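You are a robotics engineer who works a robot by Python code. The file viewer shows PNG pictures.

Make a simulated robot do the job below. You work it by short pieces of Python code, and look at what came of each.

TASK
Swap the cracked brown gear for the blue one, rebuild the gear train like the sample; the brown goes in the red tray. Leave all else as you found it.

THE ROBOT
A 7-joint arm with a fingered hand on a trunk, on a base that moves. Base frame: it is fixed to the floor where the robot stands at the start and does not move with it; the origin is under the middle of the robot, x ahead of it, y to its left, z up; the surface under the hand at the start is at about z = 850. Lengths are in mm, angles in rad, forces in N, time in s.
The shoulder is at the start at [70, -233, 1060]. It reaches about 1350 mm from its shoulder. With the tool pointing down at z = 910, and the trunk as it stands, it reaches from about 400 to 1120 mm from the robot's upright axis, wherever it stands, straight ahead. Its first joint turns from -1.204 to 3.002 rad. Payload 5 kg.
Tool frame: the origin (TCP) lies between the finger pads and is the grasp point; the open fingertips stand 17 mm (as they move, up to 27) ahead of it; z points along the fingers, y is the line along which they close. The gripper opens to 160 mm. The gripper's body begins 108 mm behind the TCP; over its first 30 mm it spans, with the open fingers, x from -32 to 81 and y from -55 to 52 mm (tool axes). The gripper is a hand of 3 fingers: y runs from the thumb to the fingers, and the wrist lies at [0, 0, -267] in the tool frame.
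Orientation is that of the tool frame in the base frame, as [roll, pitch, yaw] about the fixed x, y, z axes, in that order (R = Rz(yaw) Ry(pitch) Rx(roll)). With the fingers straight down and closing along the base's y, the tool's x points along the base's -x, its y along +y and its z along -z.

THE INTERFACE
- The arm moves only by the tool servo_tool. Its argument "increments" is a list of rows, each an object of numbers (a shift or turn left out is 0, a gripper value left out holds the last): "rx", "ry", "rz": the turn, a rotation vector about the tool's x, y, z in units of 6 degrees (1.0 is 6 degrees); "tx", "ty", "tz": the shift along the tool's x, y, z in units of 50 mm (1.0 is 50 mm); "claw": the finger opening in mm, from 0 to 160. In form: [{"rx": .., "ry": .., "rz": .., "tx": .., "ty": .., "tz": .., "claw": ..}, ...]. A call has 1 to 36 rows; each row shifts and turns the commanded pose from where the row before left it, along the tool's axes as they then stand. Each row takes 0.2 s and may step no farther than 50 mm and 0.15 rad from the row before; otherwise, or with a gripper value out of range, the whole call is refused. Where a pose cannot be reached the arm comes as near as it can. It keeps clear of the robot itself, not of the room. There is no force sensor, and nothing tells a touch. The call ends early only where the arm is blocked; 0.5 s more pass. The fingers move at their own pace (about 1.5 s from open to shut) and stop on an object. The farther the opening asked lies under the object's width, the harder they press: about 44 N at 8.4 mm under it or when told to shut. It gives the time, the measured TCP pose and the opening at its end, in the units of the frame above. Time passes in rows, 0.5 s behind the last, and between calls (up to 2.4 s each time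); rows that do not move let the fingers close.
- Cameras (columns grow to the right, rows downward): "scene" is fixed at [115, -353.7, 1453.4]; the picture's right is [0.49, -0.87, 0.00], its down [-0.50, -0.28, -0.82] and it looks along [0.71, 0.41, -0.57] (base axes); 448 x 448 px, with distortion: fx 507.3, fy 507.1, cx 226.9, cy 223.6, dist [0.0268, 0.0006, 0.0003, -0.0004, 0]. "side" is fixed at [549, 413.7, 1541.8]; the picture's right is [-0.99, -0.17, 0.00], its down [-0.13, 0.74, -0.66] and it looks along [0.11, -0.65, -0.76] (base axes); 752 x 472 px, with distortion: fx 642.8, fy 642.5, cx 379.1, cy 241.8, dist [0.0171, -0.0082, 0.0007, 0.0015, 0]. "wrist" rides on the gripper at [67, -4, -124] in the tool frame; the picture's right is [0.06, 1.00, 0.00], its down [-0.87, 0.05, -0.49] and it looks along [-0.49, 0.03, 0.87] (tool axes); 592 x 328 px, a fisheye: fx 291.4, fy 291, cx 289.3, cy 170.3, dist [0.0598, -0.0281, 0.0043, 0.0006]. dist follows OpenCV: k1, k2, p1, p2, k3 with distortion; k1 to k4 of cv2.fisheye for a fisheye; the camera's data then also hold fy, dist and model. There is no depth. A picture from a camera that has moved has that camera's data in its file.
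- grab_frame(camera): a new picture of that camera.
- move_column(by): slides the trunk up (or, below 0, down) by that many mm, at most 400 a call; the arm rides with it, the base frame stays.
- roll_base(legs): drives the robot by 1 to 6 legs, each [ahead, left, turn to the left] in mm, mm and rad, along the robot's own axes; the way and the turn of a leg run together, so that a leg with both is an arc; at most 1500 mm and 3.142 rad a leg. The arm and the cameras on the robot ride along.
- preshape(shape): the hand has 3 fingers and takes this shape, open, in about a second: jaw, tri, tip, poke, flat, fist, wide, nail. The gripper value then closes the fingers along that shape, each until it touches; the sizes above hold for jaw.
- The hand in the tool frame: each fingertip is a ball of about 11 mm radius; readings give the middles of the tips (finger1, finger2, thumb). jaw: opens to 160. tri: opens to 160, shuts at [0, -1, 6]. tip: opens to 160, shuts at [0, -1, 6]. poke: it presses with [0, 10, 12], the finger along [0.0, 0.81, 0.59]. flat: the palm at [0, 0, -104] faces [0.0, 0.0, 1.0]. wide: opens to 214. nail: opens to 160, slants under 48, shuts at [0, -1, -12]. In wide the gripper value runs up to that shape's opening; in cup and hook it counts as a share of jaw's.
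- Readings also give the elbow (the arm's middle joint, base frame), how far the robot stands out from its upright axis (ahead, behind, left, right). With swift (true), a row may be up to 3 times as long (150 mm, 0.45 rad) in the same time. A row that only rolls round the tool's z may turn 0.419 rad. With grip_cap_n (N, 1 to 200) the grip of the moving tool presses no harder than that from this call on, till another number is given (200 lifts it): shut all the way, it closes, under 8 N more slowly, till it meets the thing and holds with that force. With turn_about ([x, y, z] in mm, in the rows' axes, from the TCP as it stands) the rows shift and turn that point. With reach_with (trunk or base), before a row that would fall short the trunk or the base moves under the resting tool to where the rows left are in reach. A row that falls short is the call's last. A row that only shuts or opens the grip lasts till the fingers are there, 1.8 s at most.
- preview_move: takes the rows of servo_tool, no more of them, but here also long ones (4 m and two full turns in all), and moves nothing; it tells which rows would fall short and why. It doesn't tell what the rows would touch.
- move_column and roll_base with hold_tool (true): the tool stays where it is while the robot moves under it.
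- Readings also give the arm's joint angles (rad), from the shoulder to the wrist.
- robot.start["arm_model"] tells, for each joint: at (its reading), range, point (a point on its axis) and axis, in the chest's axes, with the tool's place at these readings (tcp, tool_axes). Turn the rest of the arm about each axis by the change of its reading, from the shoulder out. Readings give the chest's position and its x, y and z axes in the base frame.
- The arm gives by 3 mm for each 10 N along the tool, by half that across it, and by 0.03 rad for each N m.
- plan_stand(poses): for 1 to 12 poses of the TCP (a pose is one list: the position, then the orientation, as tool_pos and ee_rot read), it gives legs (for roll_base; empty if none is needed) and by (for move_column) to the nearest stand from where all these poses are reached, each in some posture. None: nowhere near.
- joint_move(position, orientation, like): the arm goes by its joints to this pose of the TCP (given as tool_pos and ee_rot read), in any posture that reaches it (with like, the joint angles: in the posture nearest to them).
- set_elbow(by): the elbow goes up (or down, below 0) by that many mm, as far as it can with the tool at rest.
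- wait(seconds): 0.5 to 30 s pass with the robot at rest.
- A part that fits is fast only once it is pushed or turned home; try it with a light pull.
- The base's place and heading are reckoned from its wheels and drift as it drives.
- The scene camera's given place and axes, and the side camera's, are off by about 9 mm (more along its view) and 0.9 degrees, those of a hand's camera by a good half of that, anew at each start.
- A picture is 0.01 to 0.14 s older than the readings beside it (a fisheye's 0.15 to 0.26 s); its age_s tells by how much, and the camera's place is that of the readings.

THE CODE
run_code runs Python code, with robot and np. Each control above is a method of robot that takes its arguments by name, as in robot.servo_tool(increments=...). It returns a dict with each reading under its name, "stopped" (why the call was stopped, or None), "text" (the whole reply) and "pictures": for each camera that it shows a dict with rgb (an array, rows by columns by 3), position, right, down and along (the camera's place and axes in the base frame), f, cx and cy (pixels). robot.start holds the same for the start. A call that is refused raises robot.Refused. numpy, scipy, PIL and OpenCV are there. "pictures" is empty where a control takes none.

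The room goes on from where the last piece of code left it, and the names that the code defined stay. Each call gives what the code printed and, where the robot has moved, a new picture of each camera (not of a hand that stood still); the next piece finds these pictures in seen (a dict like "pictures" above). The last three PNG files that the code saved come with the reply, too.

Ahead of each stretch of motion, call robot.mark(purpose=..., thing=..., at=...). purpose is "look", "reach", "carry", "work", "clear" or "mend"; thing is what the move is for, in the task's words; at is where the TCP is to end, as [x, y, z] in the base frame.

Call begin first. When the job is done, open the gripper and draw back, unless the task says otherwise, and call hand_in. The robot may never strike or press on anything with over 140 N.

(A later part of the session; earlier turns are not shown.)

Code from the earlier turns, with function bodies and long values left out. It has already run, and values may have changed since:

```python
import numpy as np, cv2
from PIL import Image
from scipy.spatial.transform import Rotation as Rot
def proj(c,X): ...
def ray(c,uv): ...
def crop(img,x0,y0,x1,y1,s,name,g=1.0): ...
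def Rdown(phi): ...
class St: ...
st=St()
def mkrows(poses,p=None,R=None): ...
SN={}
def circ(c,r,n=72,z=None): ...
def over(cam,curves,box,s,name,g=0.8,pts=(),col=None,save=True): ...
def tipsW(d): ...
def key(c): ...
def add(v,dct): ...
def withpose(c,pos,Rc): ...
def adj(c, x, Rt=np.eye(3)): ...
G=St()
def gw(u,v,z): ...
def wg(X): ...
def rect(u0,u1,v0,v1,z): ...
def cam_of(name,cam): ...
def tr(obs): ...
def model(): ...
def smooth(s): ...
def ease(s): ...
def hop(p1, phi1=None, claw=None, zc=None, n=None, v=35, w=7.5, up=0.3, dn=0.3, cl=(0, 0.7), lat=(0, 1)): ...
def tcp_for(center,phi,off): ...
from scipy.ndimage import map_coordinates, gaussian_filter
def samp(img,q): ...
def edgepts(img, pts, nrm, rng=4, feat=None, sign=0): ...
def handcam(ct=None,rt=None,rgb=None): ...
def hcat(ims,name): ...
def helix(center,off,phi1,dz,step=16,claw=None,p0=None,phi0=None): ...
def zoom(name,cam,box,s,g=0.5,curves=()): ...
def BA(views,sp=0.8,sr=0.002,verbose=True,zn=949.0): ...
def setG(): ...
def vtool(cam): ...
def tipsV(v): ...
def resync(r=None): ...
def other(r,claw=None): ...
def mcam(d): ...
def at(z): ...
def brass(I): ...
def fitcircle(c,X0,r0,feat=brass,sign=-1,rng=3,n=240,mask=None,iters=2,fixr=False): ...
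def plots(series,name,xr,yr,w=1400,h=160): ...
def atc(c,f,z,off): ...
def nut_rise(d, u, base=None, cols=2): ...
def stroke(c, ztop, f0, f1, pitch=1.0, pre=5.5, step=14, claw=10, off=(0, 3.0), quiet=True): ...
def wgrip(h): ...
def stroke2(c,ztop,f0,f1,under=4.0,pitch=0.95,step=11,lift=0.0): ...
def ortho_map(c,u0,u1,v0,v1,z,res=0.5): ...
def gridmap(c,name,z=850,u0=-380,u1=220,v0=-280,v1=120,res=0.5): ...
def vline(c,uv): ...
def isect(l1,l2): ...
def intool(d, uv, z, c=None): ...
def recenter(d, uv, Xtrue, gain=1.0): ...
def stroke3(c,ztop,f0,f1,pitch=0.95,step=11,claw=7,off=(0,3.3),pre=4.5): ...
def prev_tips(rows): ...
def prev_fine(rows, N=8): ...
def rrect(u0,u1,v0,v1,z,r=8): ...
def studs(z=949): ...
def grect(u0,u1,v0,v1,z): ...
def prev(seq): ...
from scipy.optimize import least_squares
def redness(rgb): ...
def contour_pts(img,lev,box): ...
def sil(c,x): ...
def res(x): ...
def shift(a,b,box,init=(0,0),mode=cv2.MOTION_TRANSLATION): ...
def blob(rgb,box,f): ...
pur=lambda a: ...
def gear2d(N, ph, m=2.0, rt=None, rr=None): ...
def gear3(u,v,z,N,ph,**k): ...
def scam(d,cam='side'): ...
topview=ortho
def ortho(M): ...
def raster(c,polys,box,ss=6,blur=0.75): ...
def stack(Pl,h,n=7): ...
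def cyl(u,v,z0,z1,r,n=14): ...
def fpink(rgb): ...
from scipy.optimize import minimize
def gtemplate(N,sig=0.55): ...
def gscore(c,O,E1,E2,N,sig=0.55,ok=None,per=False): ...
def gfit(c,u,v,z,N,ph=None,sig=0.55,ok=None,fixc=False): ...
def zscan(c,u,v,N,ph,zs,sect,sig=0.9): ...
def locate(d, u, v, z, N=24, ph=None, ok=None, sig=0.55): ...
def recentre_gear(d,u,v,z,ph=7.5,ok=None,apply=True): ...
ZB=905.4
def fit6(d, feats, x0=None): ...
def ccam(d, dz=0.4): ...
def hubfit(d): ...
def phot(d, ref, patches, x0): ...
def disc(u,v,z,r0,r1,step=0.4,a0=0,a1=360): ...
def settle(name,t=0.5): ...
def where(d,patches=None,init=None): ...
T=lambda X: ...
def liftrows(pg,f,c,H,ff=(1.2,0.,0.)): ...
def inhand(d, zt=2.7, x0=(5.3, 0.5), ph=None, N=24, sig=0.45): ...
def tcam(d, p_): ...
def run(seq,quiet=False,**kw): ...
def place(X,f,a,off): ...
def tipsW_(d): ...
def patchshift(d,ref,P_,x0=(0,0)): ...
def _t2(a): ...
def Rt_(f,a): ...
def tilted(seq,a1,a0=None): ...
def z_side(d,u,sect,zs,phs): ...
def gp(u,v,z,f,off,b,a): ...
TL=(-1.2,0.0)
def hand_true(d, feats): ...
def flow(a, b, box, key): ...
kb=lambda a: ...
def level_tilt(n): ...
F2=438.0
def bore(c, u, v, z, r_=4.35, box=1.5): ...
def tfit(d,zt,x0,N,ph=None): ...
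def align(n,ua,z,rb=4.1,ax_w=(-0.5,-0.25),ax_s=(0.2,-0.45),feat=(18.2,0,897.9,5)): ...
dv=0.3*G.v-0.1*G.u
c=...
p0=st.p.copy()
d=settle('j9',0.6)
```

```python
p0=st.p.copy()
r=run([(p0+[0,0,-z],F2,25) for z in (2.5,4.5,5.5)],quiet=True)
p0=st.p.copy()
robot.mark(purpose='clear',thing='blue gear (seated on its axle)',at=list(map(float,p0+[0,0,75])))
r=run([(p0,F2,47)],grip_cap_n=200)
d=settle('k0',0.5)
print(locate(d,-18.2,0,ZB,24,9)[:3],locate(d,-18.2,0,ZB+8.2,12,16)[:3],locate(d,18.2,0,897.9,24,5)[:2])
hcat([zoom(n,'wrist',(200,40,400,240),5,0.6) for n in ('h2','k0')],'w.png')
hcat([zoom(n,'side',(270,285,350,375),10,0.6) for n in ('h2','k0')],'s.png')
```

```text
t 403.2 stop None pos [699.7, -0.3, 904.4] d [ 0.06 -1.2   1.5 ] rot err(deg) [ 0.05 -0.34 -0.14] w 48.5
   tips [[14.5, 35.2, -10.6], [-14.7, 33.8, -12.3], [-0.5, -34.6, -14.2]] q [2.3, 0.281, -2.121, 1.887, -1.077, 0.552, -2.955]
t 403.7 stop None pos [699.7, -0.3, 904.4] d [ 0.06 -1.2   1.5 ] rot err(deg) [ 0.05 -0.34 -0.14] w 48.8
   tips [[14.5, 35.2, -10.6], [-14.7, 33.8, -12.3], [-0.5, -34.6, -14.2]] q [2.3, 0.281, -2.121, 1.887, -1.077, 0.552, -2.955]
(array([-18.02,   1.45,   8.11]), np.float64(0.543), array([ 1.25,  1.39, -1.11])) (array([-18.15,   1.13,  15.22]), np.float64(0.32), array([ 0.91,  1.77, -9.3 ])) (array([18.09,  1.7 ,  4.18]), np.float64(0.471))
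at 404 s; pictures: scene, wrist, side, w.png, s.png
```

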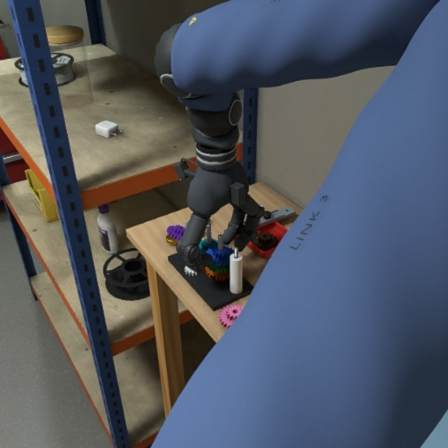

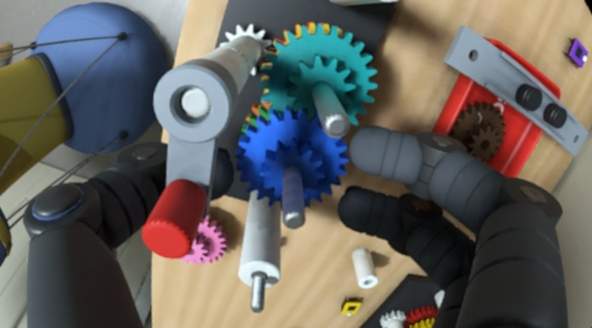

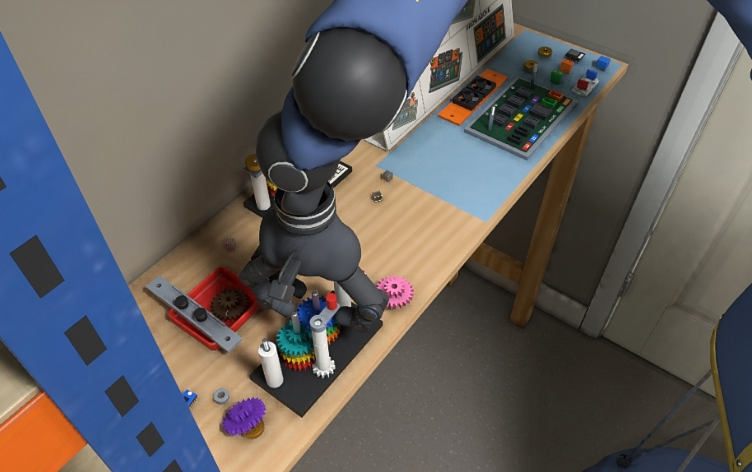

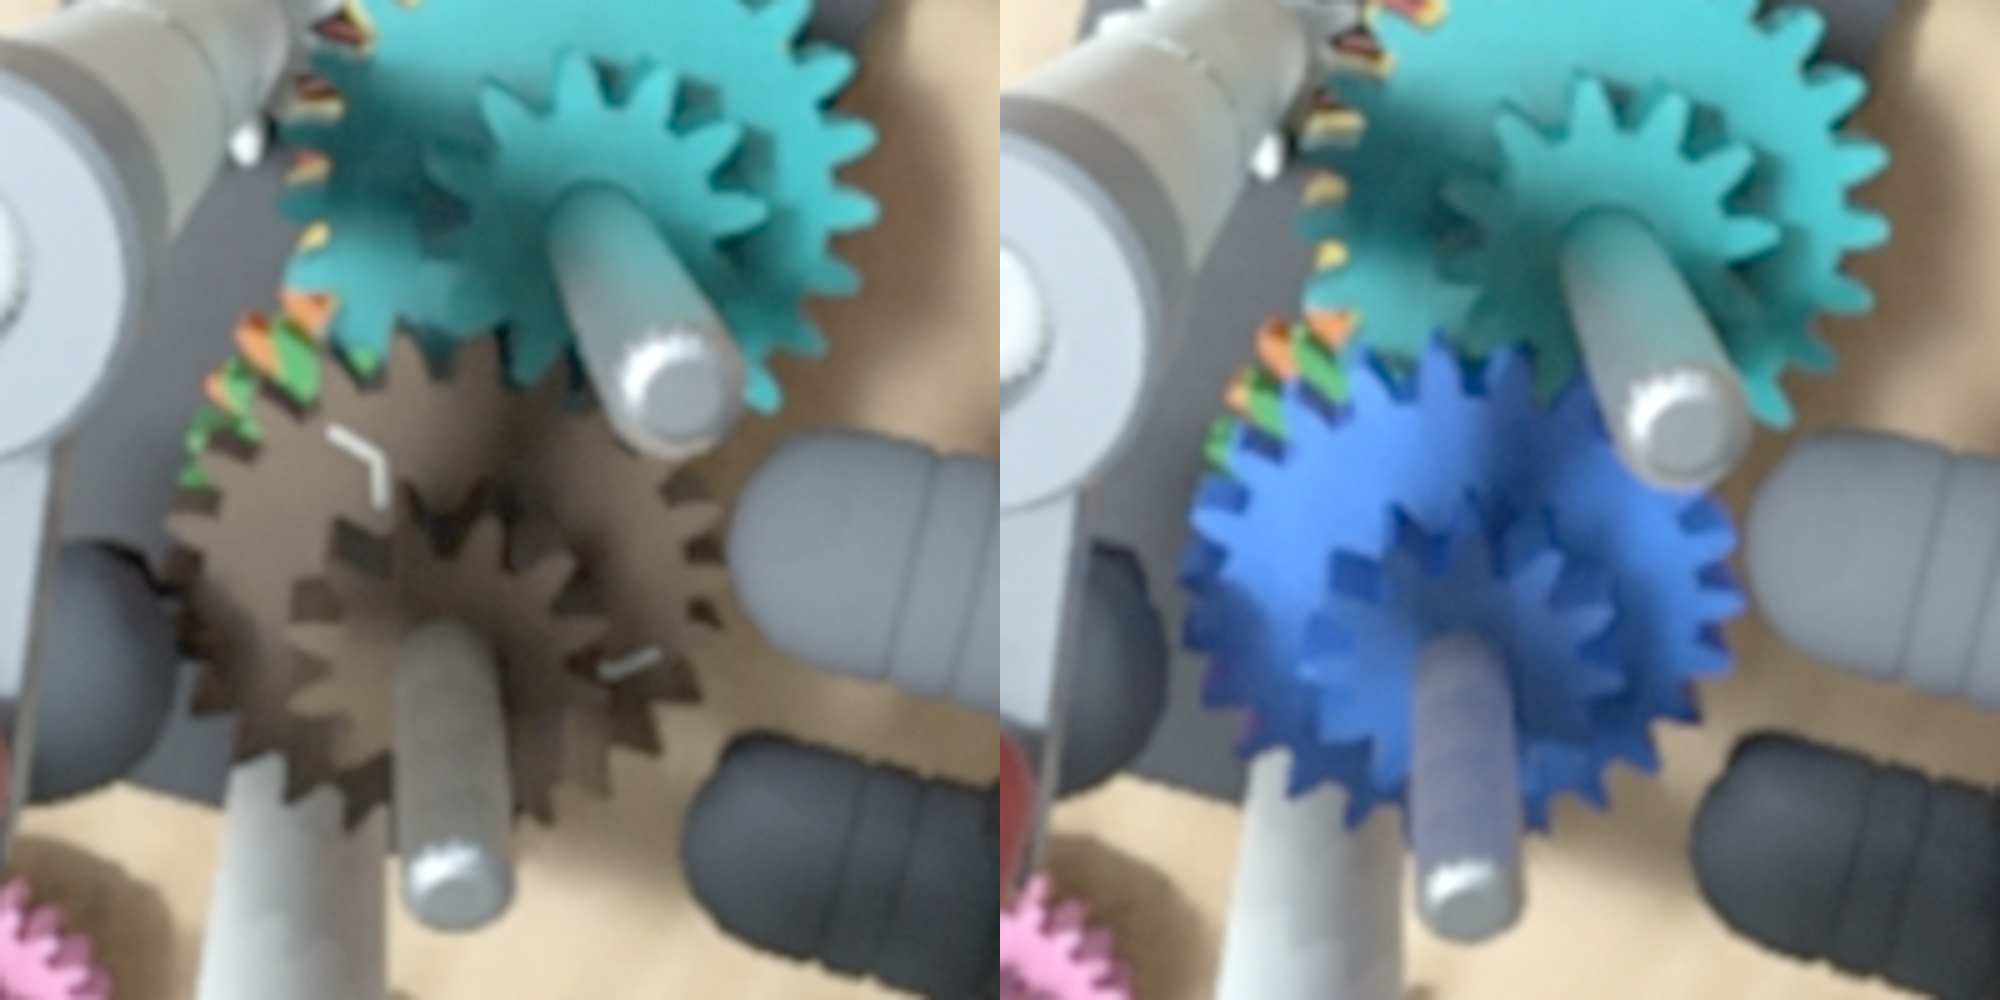

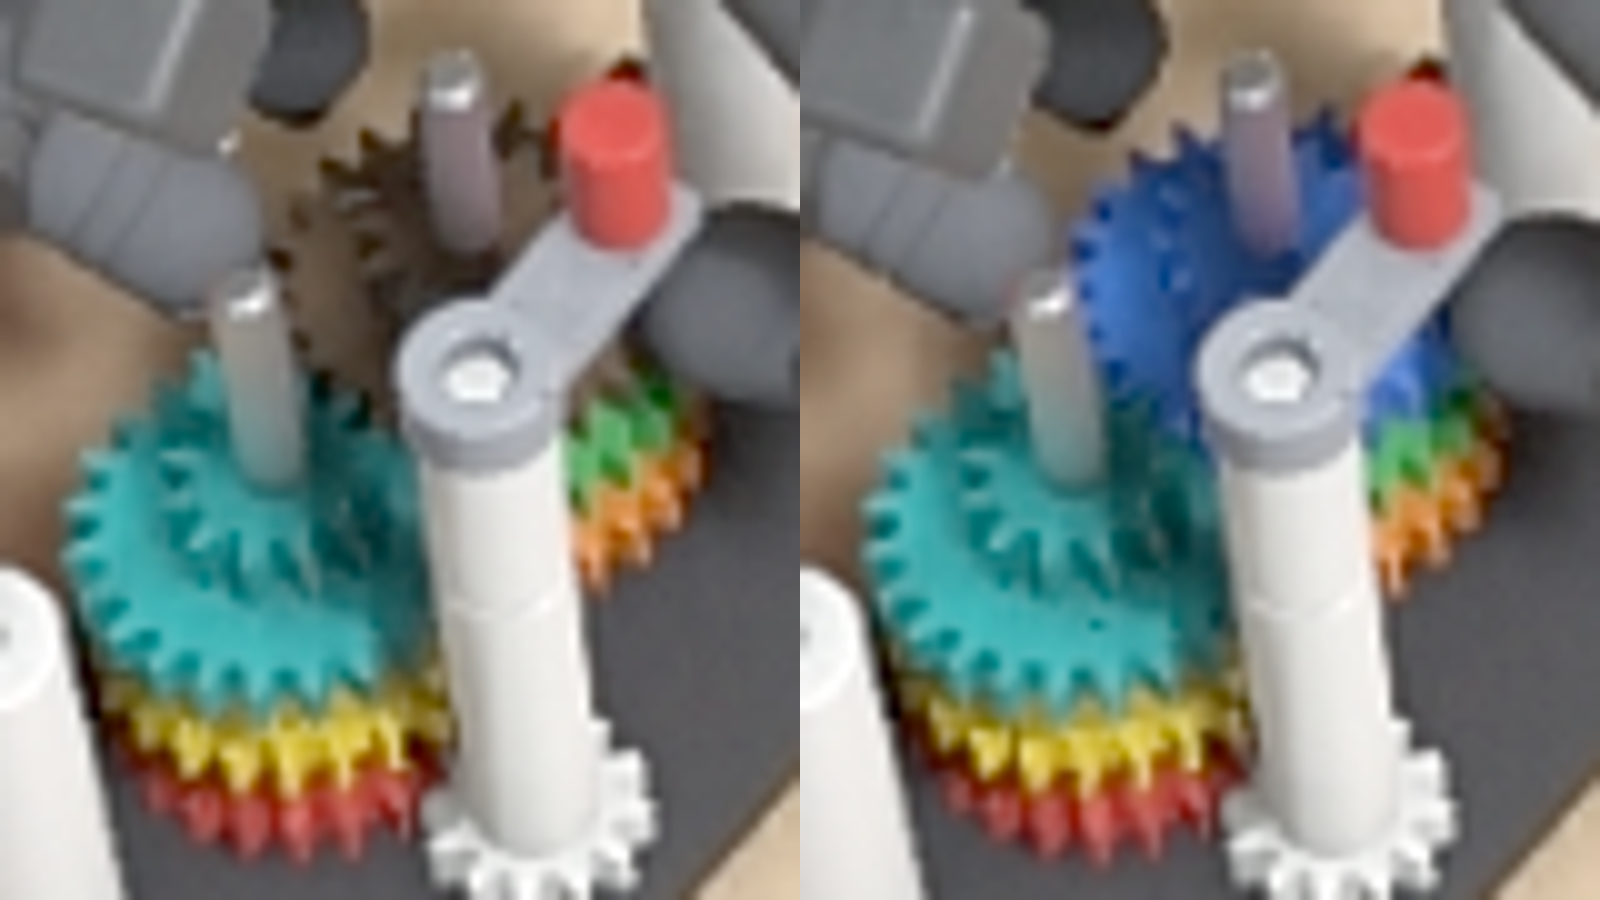

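```python
def gframe(x):
    # x: u,v,z of wheel-top centre, slope (deg), azimuth the normal leans to (deg in G), phase
    s,az,ph=np.radians(x[3:6]); e=np.cos(az)*G.u+np.sin(az)*G.v; ax=np.cross([0,0,1.],e)
    Q=Rot.from_rotvec(ax*s).as_matrix(); E1=Q@(np.cos(ph)*G.u+np.sin(ph)*G.v); n=Q@np.array([0,0,1.])
    return gw(*x[:3]),E1,np.cross(n,E1),n
P24=gear2d(24,0,m=2.02); P12=gear2d(12,7.5,m=2.02)
def gsil(c,x,box,S=4,ph12=7.5):
    O,E1,E2,n=gframe(x); m=np.zeros(((box[3]-box[1])*S,(box[2]-box[0])*S),np.uint8)
    for P_,z0,z1 in ((P24,-7,0),(gear2d(12,ph12,m=2.02),0,8.2)):
        for z in np.linspace(z0,z1,8):
            q=(proj(c,O+np.outer(P_[:,0],E1)+np.outer(P_[:,1],E2)+z*n)-box[:2]+.5)*S-.5
            cv2.fillPoly(m,[np.round(q*16).astype(np.int32)],255,cv2.LINE_8,4)
    return cv2.GaussianBlur(cv2.resize(m.astype(np.float32)/255,None,fx=1/S,fy=1/S,interpolation=cv2.INTER_AREA),(0,0),0.8)
def pmask(rgb,box):
    a=rgb[box[1]:box[3],box[0]:box[2]].astype(float); k=(a[...,2]-a[...,1])/(a.sum(2)/3+10)
    return np.clip((k+0.1)/0.75,0,1)
VW=[]
for n,box in (('g10',(250,90,350,210)),('h0',(255,78,355,182))):
    VW.append((mcam(SN[n]),np.array(box)))
VW.append((scam(SN['k0']),np.array((215,390,275,445))))
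MK=[pmask(c['rgb'],b) for c,b in VW]
def cost(x,w=(1,1,2)): return sum(wi*((gsil(c,x,b)-m)**2).sum() for (c,b),m,wi in zip(VW,MK,w))
best=min((cost([122,1,870,35,-95,p_]),p_) for p_ in np.arange(0,15,2.5)); print(best)
x0=np.array([122,1,870,35,-95,best[1]],float)
for it in range(2):
    o_=minimize(cost,x0,method='Nelder-Mead',options=dict(initial_simplex=np.vstack([x0,x0+np.diag([1.5,1.5,1.5,4,6,3])]),xatol=0.03,fatol=0.05,maxfev=700)); x0=o_.x; print(np.round(x0,2),o_.fun)
XP=x0
def gcurves(x,ph12=7.5):
    O,E1,E2,n=gframe(x); f=lambda P_,z:O+np.outer(P_[:,0],E1)+np.outer(P_[:,1],E2)+z*n
    a=np.linspace(0,2*np.pi,37)
    return [f(P24,0),f(gear2d(12,ph12,m=2.02),8.2),f(4.2*np.c_[np.cos(a),np.sin(a)],8.2)]
hcat([over(c,gcurves(XP)+[circ(gw(124.5,18.8,862.5),12.5)],tuple(b),s,'x.png',0.6,save=False) for (c,b),s in zip(VW,(7,7,11))],'t.png')
```

```text
(np.float64(1650.0206194168513), np.float64(7.5))
[ 121.65    3.56  866.73   30.89 -100.77    4.66] 223.70824738559145
[ 121.65    3.56  866.74   30.89 -100.77    4.66] 223.67837901556362
at 404 s; pictures: none, as the robot has not moved
```

View /tmp/t.png

```text
The path /tmp/t.png does not exist. Please provide a valid path.
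```

```python
hcat([over(c,gcurves(XP)+[circ(gw(124.5,18.8,862.5),12.5)],tuple(int(v) for v in b),s,'x.png',0.6,save=False) for (c,b),s in zip(VW,(7,7,11))],'t2.png')
import os; print(os.getcwd())
```

```text
/workdir/runs/start0
at 404 s; pictures: none, as the robot has not moved
```

```python
print(type(hcat),type(over),type(c),os.path.exists('t2.png'))
im=Image.open('t2.png'); print(im.size)
im.resize((int(im.width*0.9),int(im.height*0.9))).save('w.png')
```

```text
<class 'function'> <class 'function'> <class 'dict'> True
(2060, 840)
at 404 s; pictures: w.png
```

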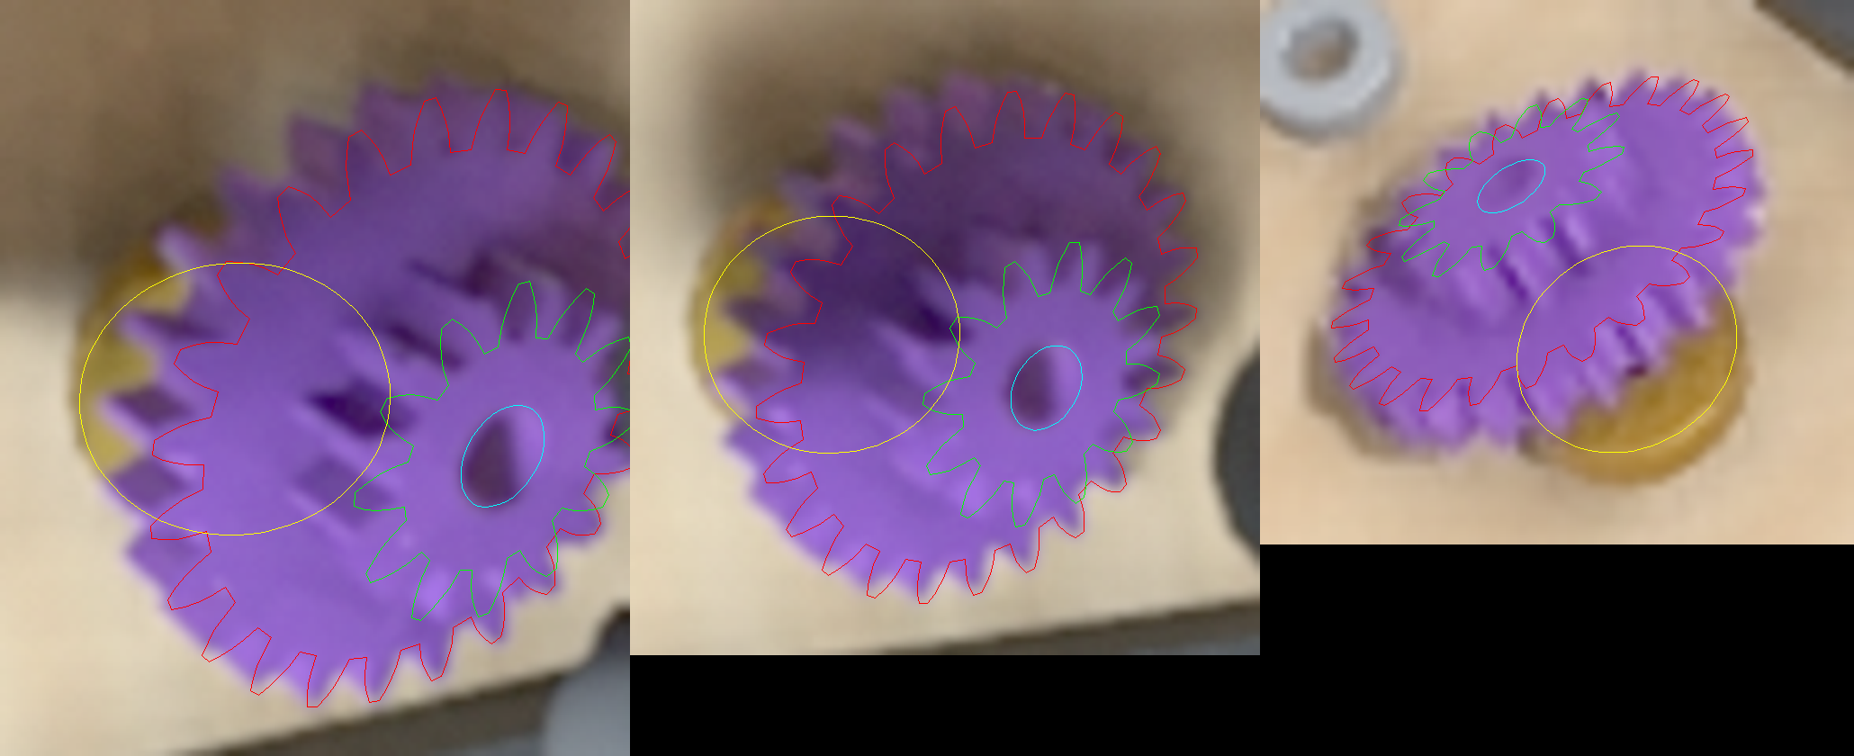

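```python
d=SN['j1']; pv,Rv=vtool(mcam(d)); cs=scam(d,'scene')
def onx(c,uv,x,pv,Rv):
    o=Rv.T@(c['position']-pv); r_=Rv.T@ray(c,np.array(uv,float))[0]; return np.round(o+r_*(x-o[0])/r_[0],1)
for nm,uv,x in (('th ball',(278.5,351),0),('th j1',(263.1,355),-13),('th j2',(253.75,340),-16),('th base',(272.5,306),0),('f2 ball',(324.5,350.5),-15),('f2 j1',(343.1,347.75),-27),('f2 j2',(358.75,329),-28),('f2 base',(335,303.75),-15)):
    print(nm,onx(cs,uv,x,pv,Rv))
c=mcam(d)
for nm,uv,x in (('th j1',(145,152),13),('th j2',(52,205),16),('f1 j1',(442,141),27),('f1 j2',(533,192),28)):
    print(nm,onx(c,uv,x,pv,Rv))
# refit with the low edge on the table and free camera shifts
def cost2(y):
    x=np.r_[y[0],y[1],849.4+7*np.cos(np.radians(y[2]))+26.2*np.sin(np.radians(y[2])),y[2],y[3],y[4]]; t=0
    for i,((c,b),m,wi) in enumerate(zip(VW,MK,(1,1,2))):
        c=dict(c); 
        if i<2: c['position']=c['position']+y[5:8]
        t+=wi*((gsil(c,x,b)-m)**2).sum()
    return t+2*(y[5:8]**2).sum()
y0=np.r_[XP[0]+0.7,XP[1]+0.7,30,XP[4],XP[5],0,0,1]
for it in range(2):
    o_=minimize(cost2,y0,method='Nelder-Mead',options=dict(initial_simplex=np.vstack([y0,y0+np.diag([1,1,2,3,2,1,1,1])]),xatol=0.03,fatol=0.05,maxfev=700)); y0=o_.x; print(np.round(y0,2),o_.fun)
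```

```text
th ball [ -0.  -29.8  -3.3]
th j1 [-13.  -56.9 -16.7]
th j2 [-16.  -71.3 -55.3]
th base [  0.  -40.7 -98.4]
f2 ball [-15.   36.1  -4.3]
f2 j1 [-27.   58.8 -18.1]
f2 j2 [-28.   78.  -53.6]
f2 base [-15.   43.8 -98.1]
th j1 [ 13.  -57.2 -19.9]
th j2 [ 16.  -70.1 -61.8]
f1 j1 [ 27.   56.1 -23.3]
f1 j2 [ 28.   72.5 -58.8]
[ 122.1     3.78   29.81 -101.53    4.82    0.24    0.64    2.05] 211.07692546962252
[ 122.21    3.64   29.85 -100.57    4.84    0.47    0.84    2.48] 201.51994021476028
at 404 s; pictures: none, as the robot has not moved
```

```python
XP=np.array([122.2,3.6,868.5,29.9,-100.6,4.84])
def handpts(op=48):
    e=(op-48)/2; S=[]
    for x,sg,zb in ((0,-1,-12.8),(15,1,-11.8),(-15,1,-11.8)):
        ch=[((x,sg*(35+e),zb),11.2),((x,sg*(57+e*.9),-22),13.5),((x,sg*(72+e*.6),-60),16 if x==0 else 14.5),((x,sg*42,-102),15)]
        for (a,ra),(b,rb) in zip(ch[:-1],ch[1:]):
            for t in np.linspace(0,1,8): S.append(np.r_[np.array(a)*(1-t)+np.array(b)*t,ra*(1-t)+rb*t])
        S.append(np.r_[x,sg*(28+e),zb+12.7,1.0])
    for x in (-5,5):
        for y in (-25,0,25):
            for z in (-130,-160): S.append(np.r_[x,y,z,30])
    S+=[np.r_[67,-4,-134,20],np.r_[50,-4,-160,15],np.r_[-40,0,-190,20]]
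    return np.array(S)
OBS={'pillarA':(65.8,0,10,930),'studA':(65.8,0,3,949),'crank':(17.6,36.7,9,959),'stack1':(18.2,0,26.3,906),'axle1':(18.2,0,4,943),'spacer':(118.7,-38.5,9.3,857.2),'driver':(147,-73,13,862),'nutA':(125,20,12.5,862.5),'cap':(63,-125,12,884),'bridgeend':(63,-78,14,876)}
def clear(p,R,op=48,obs=OBS):
    S=handpts(op); X=wg(p+S[:,:3]@R.T); r_=S[:,3]; out={'table':(X[:,2]-r_-849.5).min(),'shelf':(228-X[:,0]-r_).min()}
    for k,(u,v,ro,zt) in obs.items():
        dh=np.hypot(X[:,0]-u,X[:,1]-v)-ro; dz=X[:,2]-zt
        out[k]=(np.where((dh>0)&(dz>0),np.hypot(dh,dz),np.maximum(dh,dz))-r_).min()
    return out
def tilt_for(phi,n,extra=TL):
    nt=Rdown(phi).T@n; ax=np.cross([0,0,-1.],nt); a=np.degrees(np.arcsin(np.linalg.norm(ax)))*ax/np.linalg.norm(ax)
    return np.array([a[0]+extra[0],a[1]+extra[1]])
O,E1,E2,nP=gframe(XP)
for th in range(-200,60,10):
    f=th+333.2; a=tilt_for(f,nP); R_=Rt_(f,a); p_=O-R_@np.array([0,2,-2.3]); cl=clear(p_,R_)
    print(th,round(f),np.round(a,1),{k:round(float(v),1) for k,v in sorted(cl.items(),key=lambda t:t[1])[:4]})
```

```text
-200 133 [ 3.7 29.5] {'pillarA': -12.6, 'studA': -5.6, 'stack1': -5.1, 'table': 6.2}
-190 143 [-1.5 29.9] {'pillarA': -18.4, 'studA': -11.4, 'stack1': -10.4, 'axle1': 7.2}
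-180 153 [-6.7 29.4] {'pillarA': -19.2, 'studA': -12.2, 'stack1': -8.6, 'table': 10.8}
-170 163 [-11.7  28. ] {'pillarA': -11.2, 'studA': -4.2, 'stack1': -0.1, 'table': 9.6}
-160 173 [-16.4  25.7] {'pillarA': -2.9, 'studA': 4.1, 'table': 6.4, 'stack1': 9.8}
-150 183 [-20.7  22.7] {'table': 2.2, 'bridgeend': 2.7, 'pillarA': 5.1, 'studA': 12.1}
-140 193 [-24.3  19. ] {'bridgeend': -6.9, 'table': -1.4, 'spacer': 10.5, 'pillarA': 12.8}
-130 203 [-27.2  14.7] {'bridgeend': -11.8, 'table': -4.3, 'spacer': 4.1, 'nutA': 16.8}
-120 213 [-29.4   9.9] {'bridgeend': -9.2, 'table': -6.4, 'spacer': -2.6, 'nutA': 16.1}
-110 223 [-30.7   4.9] {'spacer': -9.6, 'table': -7.7, 'bridgeend': 1.5, 'nutA': 16.0}
-100 233 [-31.1  -0.3] {'spacer': -12.5, 'table': -8.1, 'driver': 10.6, 'bridgeend': 14.2}
-90 243 [-30.6  -5.5] {'spacer': -12.6, 'table': -7.6, 'driver': -0.4, 'nutA': 15.8}
-80 253 [-29.2 -10.5] {'driver': -10.0, 'spacer': -9.6, 'table': -6.2, 'studA': 10.3}
-70 263 [-26.9 -15.2] {'driver': -12.1, 'table': -4.0, 'spacer': -2.8, 'studA': 0.8}
-60 273 [-23.9 -19.5] {'studA': -8.9, 'driver': -7.4, 'table': -1.0, 'pillarA': -0.4}
-50 283 [-20.2 -23.1] {'studA': -15.7, 'pillarA': -8.9, 'driver': 1.3, 'table': 2.6}
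-40 293 [-15.9 -26. ] {'pillarA': -13.2, 'studA': -9.2, 'stack1': 4.8, 'table': 6.9}
-30 303 [-11.1 -28.2] {'pillarA': -17.5, 'studA': -10.5, 'stack1': -1.8, 'table': 10.0}
-20 313 [ -6.1 -29.5] {'pillarA': -21.5, 'studA': -15.8, 'stack1': -4.7, 'table': 10.5}
-10 323 [ -0.9 -29.9] {'pillarA': -14.4, 'studA': -7.5, 'stack1': -1.7, 'table': 8.1}
0 333 [  4.3 -29.4] {'pillarA': -17.9, 'studA': -10.9, 'stack1': -3.6, 'table': 6.0}
10 343 [  9.3 -28. ] {'pillarA': -21.7, 'studA': -14.7, 'stack1': -3.9, 'table': 3.9}
20 353 [ 14.  -25.7] {'pillarA': -15.6, 'studA': -8.6, 'stack1': 1.8, 'table': 1.9}
30 363 [ 18.3 -22.7] {'pillarA': -8.2, 'bridgeend': -3.7, 'studA': -1.2, 'table': 0.2}
40 373 [ 21.9 -19. ] {'bridgeend': -6.2, 'spacer': -4.6, 'table': -2.2, 'pillarA': -1.1}
50 383 [ 24.8 -14.7] {'spacer': -9.4, 'table': -3.8, 'bridgeend': -2.1, 'pillarA': 5.5}
at 404 s; pictures: none, as the robot has not moved
```

```python
OBS['bridgeend']=(64,-80,15,871); OBS['rib']=(63,-108,14,876); OBS['plate']=(70,-22,10,855.5)
res=[]
for th in range(-158,-144,2):
    for xo in (-4,-2,0,2,4):
        f=th+333.2; a=tilt_for(f,nP); R_=Rt_(f,a); p_=O-R_@np.array([xo,2,-2.3]); cl=clear(p_,R_,46)
        ap=min(min(clear(p_+nP*h,R_,46).values()) for h in (10,20,30,45))
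        res.append((round(min(cl.values()),1),th,xo,round(ap,1),{k:round(float(v),1) for k,v in sorted(cl.items(),key=lambda t:t[1])[:4]}))
for r_ in sorted(res,key=lambda t:-t[0])[:8]: print(r_)
def prevt(seq):
    poses=[(np.array(r_[0],float),Rt_(r_[1],r_[3] if len(r_)>3 else st.tilt),None) for r_ in seq]
    return robot.preview_move(increments=mkrows(poses))['text']
FU=181.2; TU=tilt_for(FU,nP); pU=place(O,FU,TU,(0,2,-2.3)); print(TU,pU)
print(prevt([(st.p+[0,0,85],F2,None,TL),(gw(60,-30,990),330,None,TL),(gw(105,-40,970),230,None,TL),(pU+50*nP,FU,None,TU),(pU,FU,None,TU)]))
```

```text
(np.float64(-1.1), -158, 2, np.float64(4.7), {'plate': -1.1, 'pillarA': 0.6, 'table': 4.9, 'studA': 7.6})
(np.float64(-1.1), -156, 0, np.float64(4.5), {'plate': -1.1, 'pillarA': 0.4, 'table': 4.9, 'studA': 7.4})
(np.float64(-1.1), -154, -2, np.float64(4.2), {'plate': -1.1, 'pillarA': 0.2, 'table': 4.9, 'studA': 7.2})
(np.float64(-1.2), -152, -4, np.float64(3.8), {'plate': -1.2, 'pillarA': -0.1, 'table': 4.8, 'studA': 6.9})
(np.float64(-1.3), -158, 0, np.float64(2.9), {'pillarA': -1.3, 'plate': -0.3, 'table': 5.7, 'studA': 5.7})
(np.float64(-1.4), -156, -2, np.float64(2.6), {'pillarA': -1.4, 'plate': -0.3, 'studA': 5.6, 'table': 5.7})
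(np.float64(-1.7), -154, -4, np.float64(2.4), {'pillarA': -1.7, 'plate': -0.3, 'studA': 5.3, 'table': 5.7})
(np.float64(-1.9), -158, 4, np.float64(6.5), {'plate': -1.9, 'pillarA': 2.4, 'table': 4.1, 'studA': 9.4})
[-19.85  23.37] [759.73 126.73 865.86]
every row is in reach
fingertips at the last pose, as now bent (base frame): [[751.0, 154.0, 893.0], [778.0, 155.0, 882.0], [762.0, 88.0, 866.0]]
at 404 s; pictures: scene, wrist, side
```

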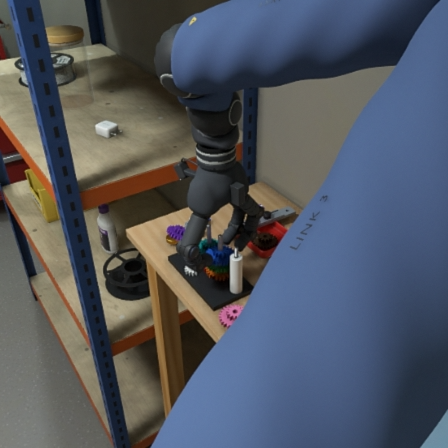

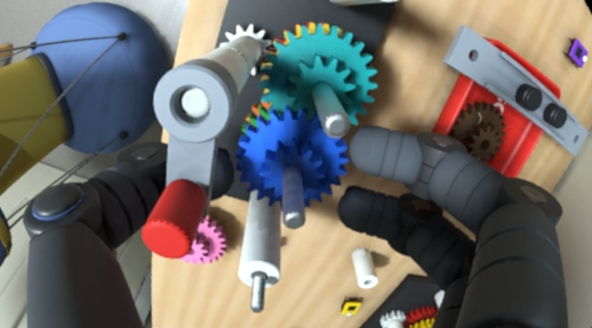

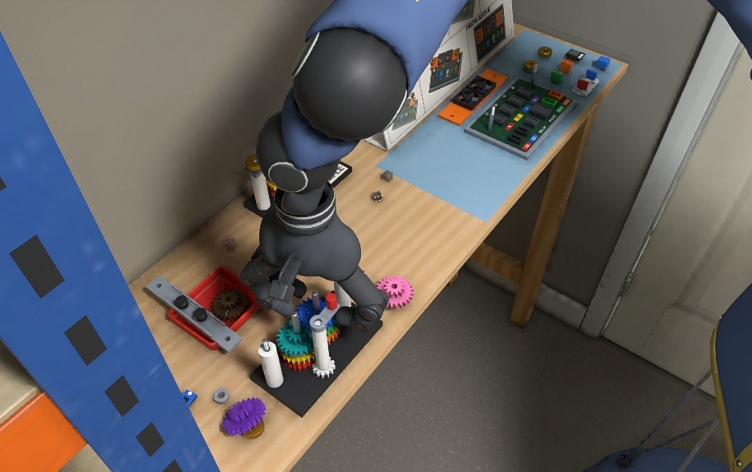

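```python
OBS['knob']=(-8.3,35.3,6,974); OBS['axle2']=(-18.2,0,4,943); OBS['studB']=(-65.8,0,3,949)
OFFU=np.array([-3.8,1.5,-2.3]); bN=np.array([-0.8,0.6,1.3])
pU=place(O,FU,TU,OFFU)-bN
p0=st.p.copy(); f0=st.phi; T0=np.array(st.tilt,float)
up=[(p0+[0,0,z],f0,47,T0) for z in (5,18,38,60,76)]
ctrl=np.array([p0+[0,0,76],p0+[0,0,100],gw(60,-40,1005),pU+110*nP,pU+28*nP])
from scipy.interpolate import BSpline
sp=BSpline([0,0,0,0,.5,1,1,1,1],ctrl,3); N_=20; mid=[]
for s in np.arange(1,N_+1)/N_:
    k=float(ease(np.clip(s/0.82,0,1))); f=f0+(FU-f0)*k
    kk=float(ease(np.clip((s-0.4)/0.45,0,1))); n_=np.array([0,0,1.])*(1-kk)+nP*kk; n_/=np.linalg.norm(n_)
    a=tilt_for(f,n_) if kk>0 else T0+(np.array(TL)-T0)*min(1,s/0.3)
    mid.append((sp(0.35*s+0.65*float(ease(s))),f,47,a))
for r_ in mid:
    cl=clear(r_[0],Rt_(r_[1],r_[3]),47); k=min(cl,key=cl.get); print(np.round(wg(r_[0])),round(r_[1]),np.round(r_[3]),k,round(cl[k],1))
print(max(abs(a[1]-b[1]) for a,b in zip(mid[:-1],mid[1:])))
```

```text
[-18.   1. 984.] 429 [-1. -1.] knob 11.8
[-16.  -0. 988.] 417 [-1. -1.] knob 13.6
[-12.  -2. 992.] 403 [-1. -0.] knob 18.4
[ -7.  -5. 996.] 388 [-1. -0.] knob 27.6
[  0.  -8. 998.] 370 [-1. -0.] knob 40.5
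[   9.  -13. 1000.] 352 [-1.  0.] knob 45.3
[  19.  -17. 1000.] 333 [-1.  0.] knob 38.8
[ 30. -22. 999.] 314 [-1.  0.] knob 35.2
[ 41. -27. 997.] 294 [-2. -2.] knob 36.6
[ 53. -32. 994.] 275 [-5. -3.] knob 40.2
[ 63. -36. 989.] 256 [-9. -3.] studA 44.2
[ 73. -38. 984.] 238 [-14.  -1.] studA 40.5
[ 83. -40. 977.] 222 [-18.   3.] studA 38.0
[ 91. -40. 969.] 207 [-20.   9.] studA 40.2
[ 98. -38. 959.] 195 [-21.  15.] studA 45.2
[103. -35. 947.] 185 [-20.  21.] pillarA 38.0
[108. -30. 934.] 181 [-20.  23.] pillarA 29.3
[112. -23. 920.] 181 [-20.  23.] pillarA 23.9
[115. -16. 905.] 181 [-20.  23.] pillarA 18.1
[117.  -8. 890.] 181 [-20.  23.] pillarA 11.9
19.544239082051206
at 404 s; pictures: none, as the robot has not moved
```

```python
r=run(up[:4],quiet=True)
robot.mark(purpose='mend',thing='purple gear (leans on the nut; take it square to its tilt)',at=list(map(float,pU)))
r=run(up[4:]+mid+[(pU+22*nP,FU,47,TU),(pU+20*nP,FU,47,TU)],swift=True)
d=settle('k1',0.7)
crop(d['wrist']['rgb'],130,30,450,280,5,'w.png',0.6)
crop(d['side']['rgb'],150,290,350,470,6,'s.png',0.7)
```

```text
t 409.9 stop None pos [763.7, 119.5, 882.7] d [-1.24 -0.7  -0.8 ] rot err(deg) [-0.27 -0.16  0.26] w 48.8
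   tips [[14.5, 35.2, -10.6], [-14.7, 33.8, -12.3], [-0.5, -34.6, -14.2]] q [1.962, 0.216, -1.922, 1.391, -1.169, 0.92, 1.262]
t 410.6 stop None pos [764.0, 118.9, 882.8] d [-0.94 -1.3  -0.7 ] rot err(deg) [-0.27 -0.22  0.26] w 48.8
   tips [[14.5, 35.2, -10.6], [-14.7, 33.8, -12.3], [-0.5, -34.6, -14.2]] q [1.962, 0.218, -1.922, 1.393, -1.169, 0.918, 1.262]
at 411 s; pictures: scene, wrist, side, w.png, s.png
```

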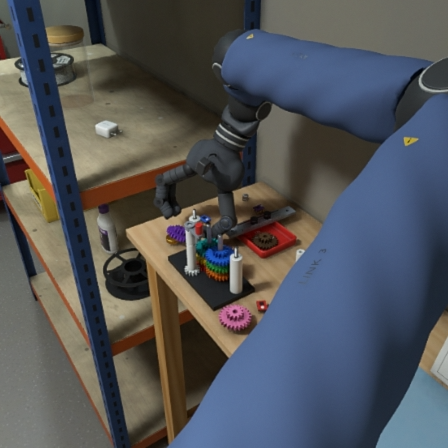

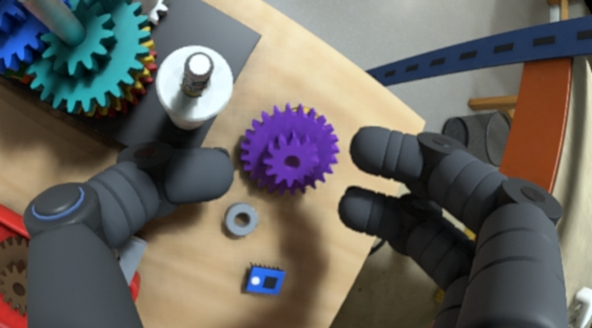

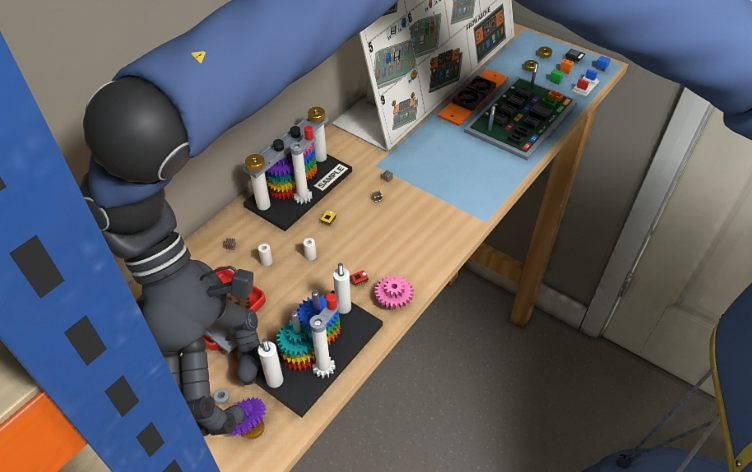

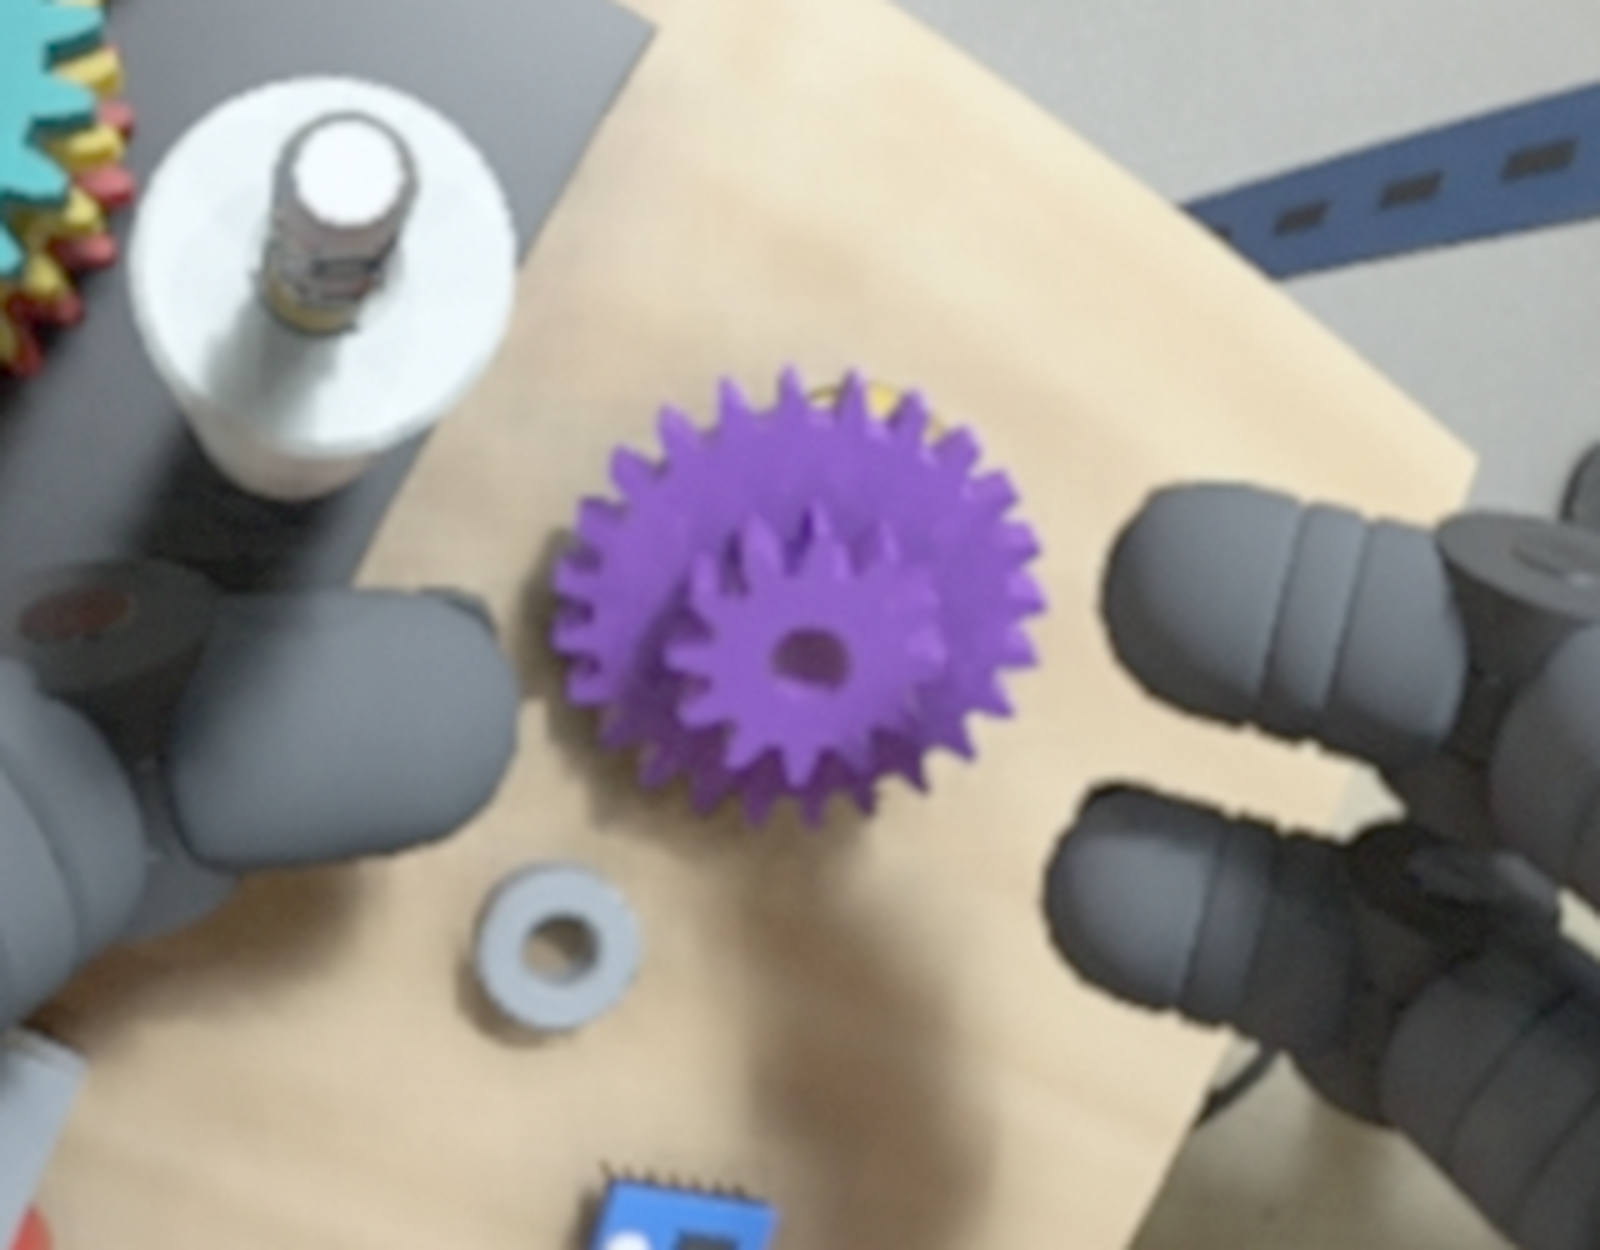

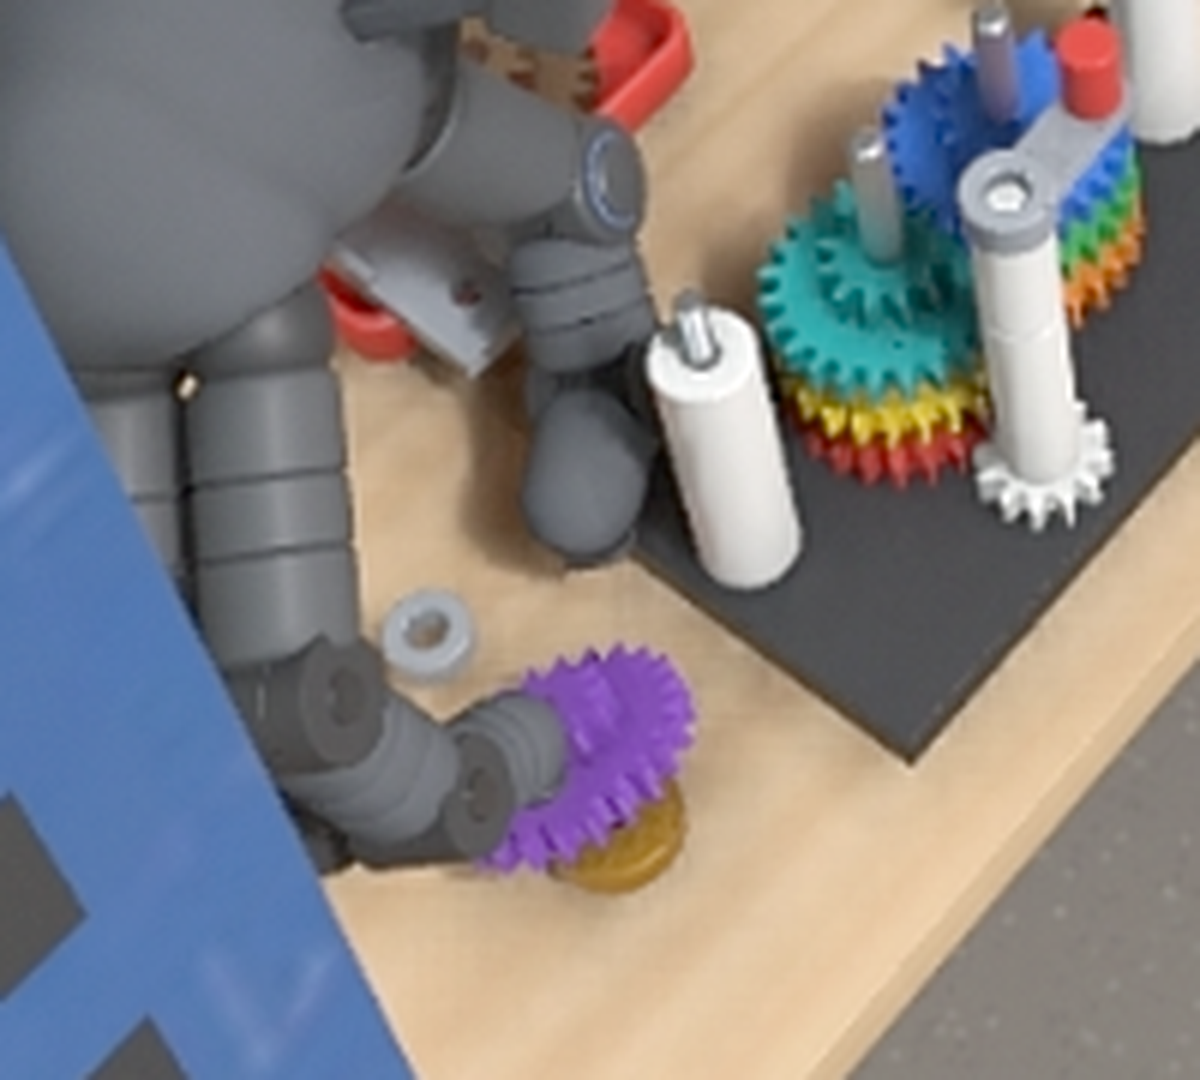

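```python
def tframe(x):
    Q=Rot.from_rotvec([np.radians(x[3]),np.radians(x[4]),0]).as_matrix(); a=np.radians(x[5])
    E1=Q@np.array([np.cos(a),np.sin(a),0]); E2=Q@np.array([-np.sin(a),np.cos(a),0]); return np.array(x[:3]),E1,E2,Q@np.array([0,0,-1.])
def tsil(hc,x,box,S=4):
    O,E1,E2,n=tframe(x); m=np.zeros(((box[3]-box[1])*S,(box[2]-box[0])*S),np.uint8)
    for z in np.linspace(-7,0,8):
        q=(proj(hc,O+np.outer(P24[:,0],E1)+np.outer(P24[:,1],E2)+z*n)-box[:2]+.5)*S-.5
        cv2.fillPoly(m,[np.round(q*16).astype(np.int32)],255,cv2.LINE_8,4)
    return cv2.GaussianBlur(cv2.resize(m.astype(np.float32)/255,None,fx=1/S,fy=1/S,interpolation=cv2.INTER_AREA),(0,0),0.9)
def borepx(d,x,h=8.2):
    hc=handcam(rgb=d['wrist']['rgb']); O,E1,E2,n=tframe(x); I_=gaussian_filter(hc['rgb'].astype(float).sum(2),0.4); an=np.radians(np.arange(0,360,6))
    e=np.outer(np.cos(an),E1)+np.outer(np.sin(an),E2)
    def sc_(y):
        o_=O+h*n+y[0]*np.array([1.,0,0])+y[1]*np.array([0,1.,0]); q1=proj(hc,o_+e*4.6); q0=proj(hc,o_+e*3.7)
        g=map_coordinates(I_,[q1[:,1],q1[:,0]],order=3)-map_coordinates(I_,[q0[:,1],q0[:,0]],order=3); return -np.mean(np.sign(g)*np.sqrt(np.abs(g)))
    y0=min((sc_([a,b]),a,b) for a in np.arange(-3,3.1,.5) for b in np.arange(-3,3.1,.5))[1:]
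    y=minimize(sc_,y0,method='Nelder-Mead',options=dict(initial_simplex=np.array(y0)+np.array([[0,0],[.3,0],[0,.3]]),xatol=.005)).x
    return proj(hc,O+h*n+[y[0],y[1],0])[0]
def fit_t(d,x0,box,col='purple',wb=30,excl=None):
    hc=handcam(); box=np.array(box); a=d['wrist']['rgb'][box[1]:box[3],box[0]:box[2]].astype(float)
    k=(a[...,2]-a[...,1]) if col=='purple' else ((a[...,2]-a[...,0]) if col=='blue' else a[...,0]+a[...,2]-2*a[...,1])
    sp_=None
    bp=borepx(d,x0)
    def cost(x,ret=False):
        m=tsil(hc,x,box); ring=(cv2.GaussianBlur(m,(0,0),2.5)>0.06)&(cv2.GaussianBlur(m,(0,0),2.5)<0.94)
        # local linear colour model: inside and outside colours from the neighbourhood
        wi=(m>0.93).astype(np.float32); wo=(m<0.07).astype(np.float32); B=lambda q:cv2.GaussianBlur(q.astype(np.float32),(0,0),3.5)
        fi=B(a*wi[...,None])/(B(wi)[...,None]+1e-6); fo=B(a*wo[...,None])/(B(wo)[...,None]+1e-6)
        return fi,fo
    x=np.array(x0,float)
    for it in range(3):
        fi,fo=cost(x); D=fi-fo; al=np.clip(((a-fo)*D).sum(2)/((D**2).sum(2)+200),-.1,1.1)
        m=cv2.GaussianBlur(tsil(hc,x,box),(0,0),2.5); w=((m>0.04)&(m<0.96))*np.clip((D**2).sum(2)/8000,0,1)
        def rs(y):
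            O,E1,E2,n=tframe(y); return np.r_[(np.sqrt(w)*(tsil(hc,y,box)-al)).ravel(),np.sqrt(wb)*0.2*(proj(hc,O+8.2*n)[0]-bp)]
        h_=np.array([.15,.15,.4,.6,.6,.4])
        so=least_squares(rs,x,jac=lambda y:np.stack([(rs(y+e*h_)-rs(y-e*h_))/(2*(e*h_).sum()) for e in np.eye(6)],1),max_nfev=6); x=so.x
    return np.round(x,2),round(float(so.cost),1),np.round(proj(hc,tframe(x)[0]+8.2*tframe(x)[3])[0]-bp,2)
def tshow(d,x,box,s=8):
    O,E1,E2,n=tframe(x); f=lambda P_,z:O+np.outer(P_[:,0],E1)+np.outer(P_[:,1],E2)+z*n; a=np.linspace(0,2*np.pi,37)
    return over(handcam(rgb=d['wrist']['rgb']),[f(P24,0),f(P24,-7),f(4.2*np.c_[np.cos(a),np.sin(a)],8.2)],box,s,'x.png',0.6,save=False)
x1=fit_t(SN['j1'],[1.4,-0.6,-2.4,1.5,0,8.3],(222,98,352,220),'blue'); print('blue on table (expect z -2.4, tilt 1.5, 0)',x1)
d=SN['k1']; a_=inhand(d,18,(-3.8,1.5)); print(a_)
x2=fit_t(d,[a_[0][0],a_[0][1],a_[0][2],1.2,0,a_[0][3]],(230,95,350,205)); print(x2)
pv,Rv=vtool(mcam(d)); print('expected',Rv.T@(O-pv),Rv.T@nP,'n now',tframe(x2[0])[3])
hcat([tshow(SN['j1'],x1[0],(222,98,352,220),7),tshow(d,x2[0],(230,95,350,205),8)],'w.png')
```

```text
blue on table (expect z -2.4, tilt 1.5, 0) (array([-1.18, -0.46,  1.25,  0.9 ,  2.67,  8.5 ]), 30.5, array([-0.26,  0.36]))
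(array([-2.45,  0.98, 17.41,  7.36]), np.float64(0.589))
(array([-5.79,  1.58, 22.81,  4.38, -0.61,  8.55]), 18.0, array([-0.47,  0.14]))
expected [-4.26  2.48 17.11] [-0.    0.01 -1.  ] n now [ 0.01  0.08 -1.  ]
at 411 s; pictures: w.png
```

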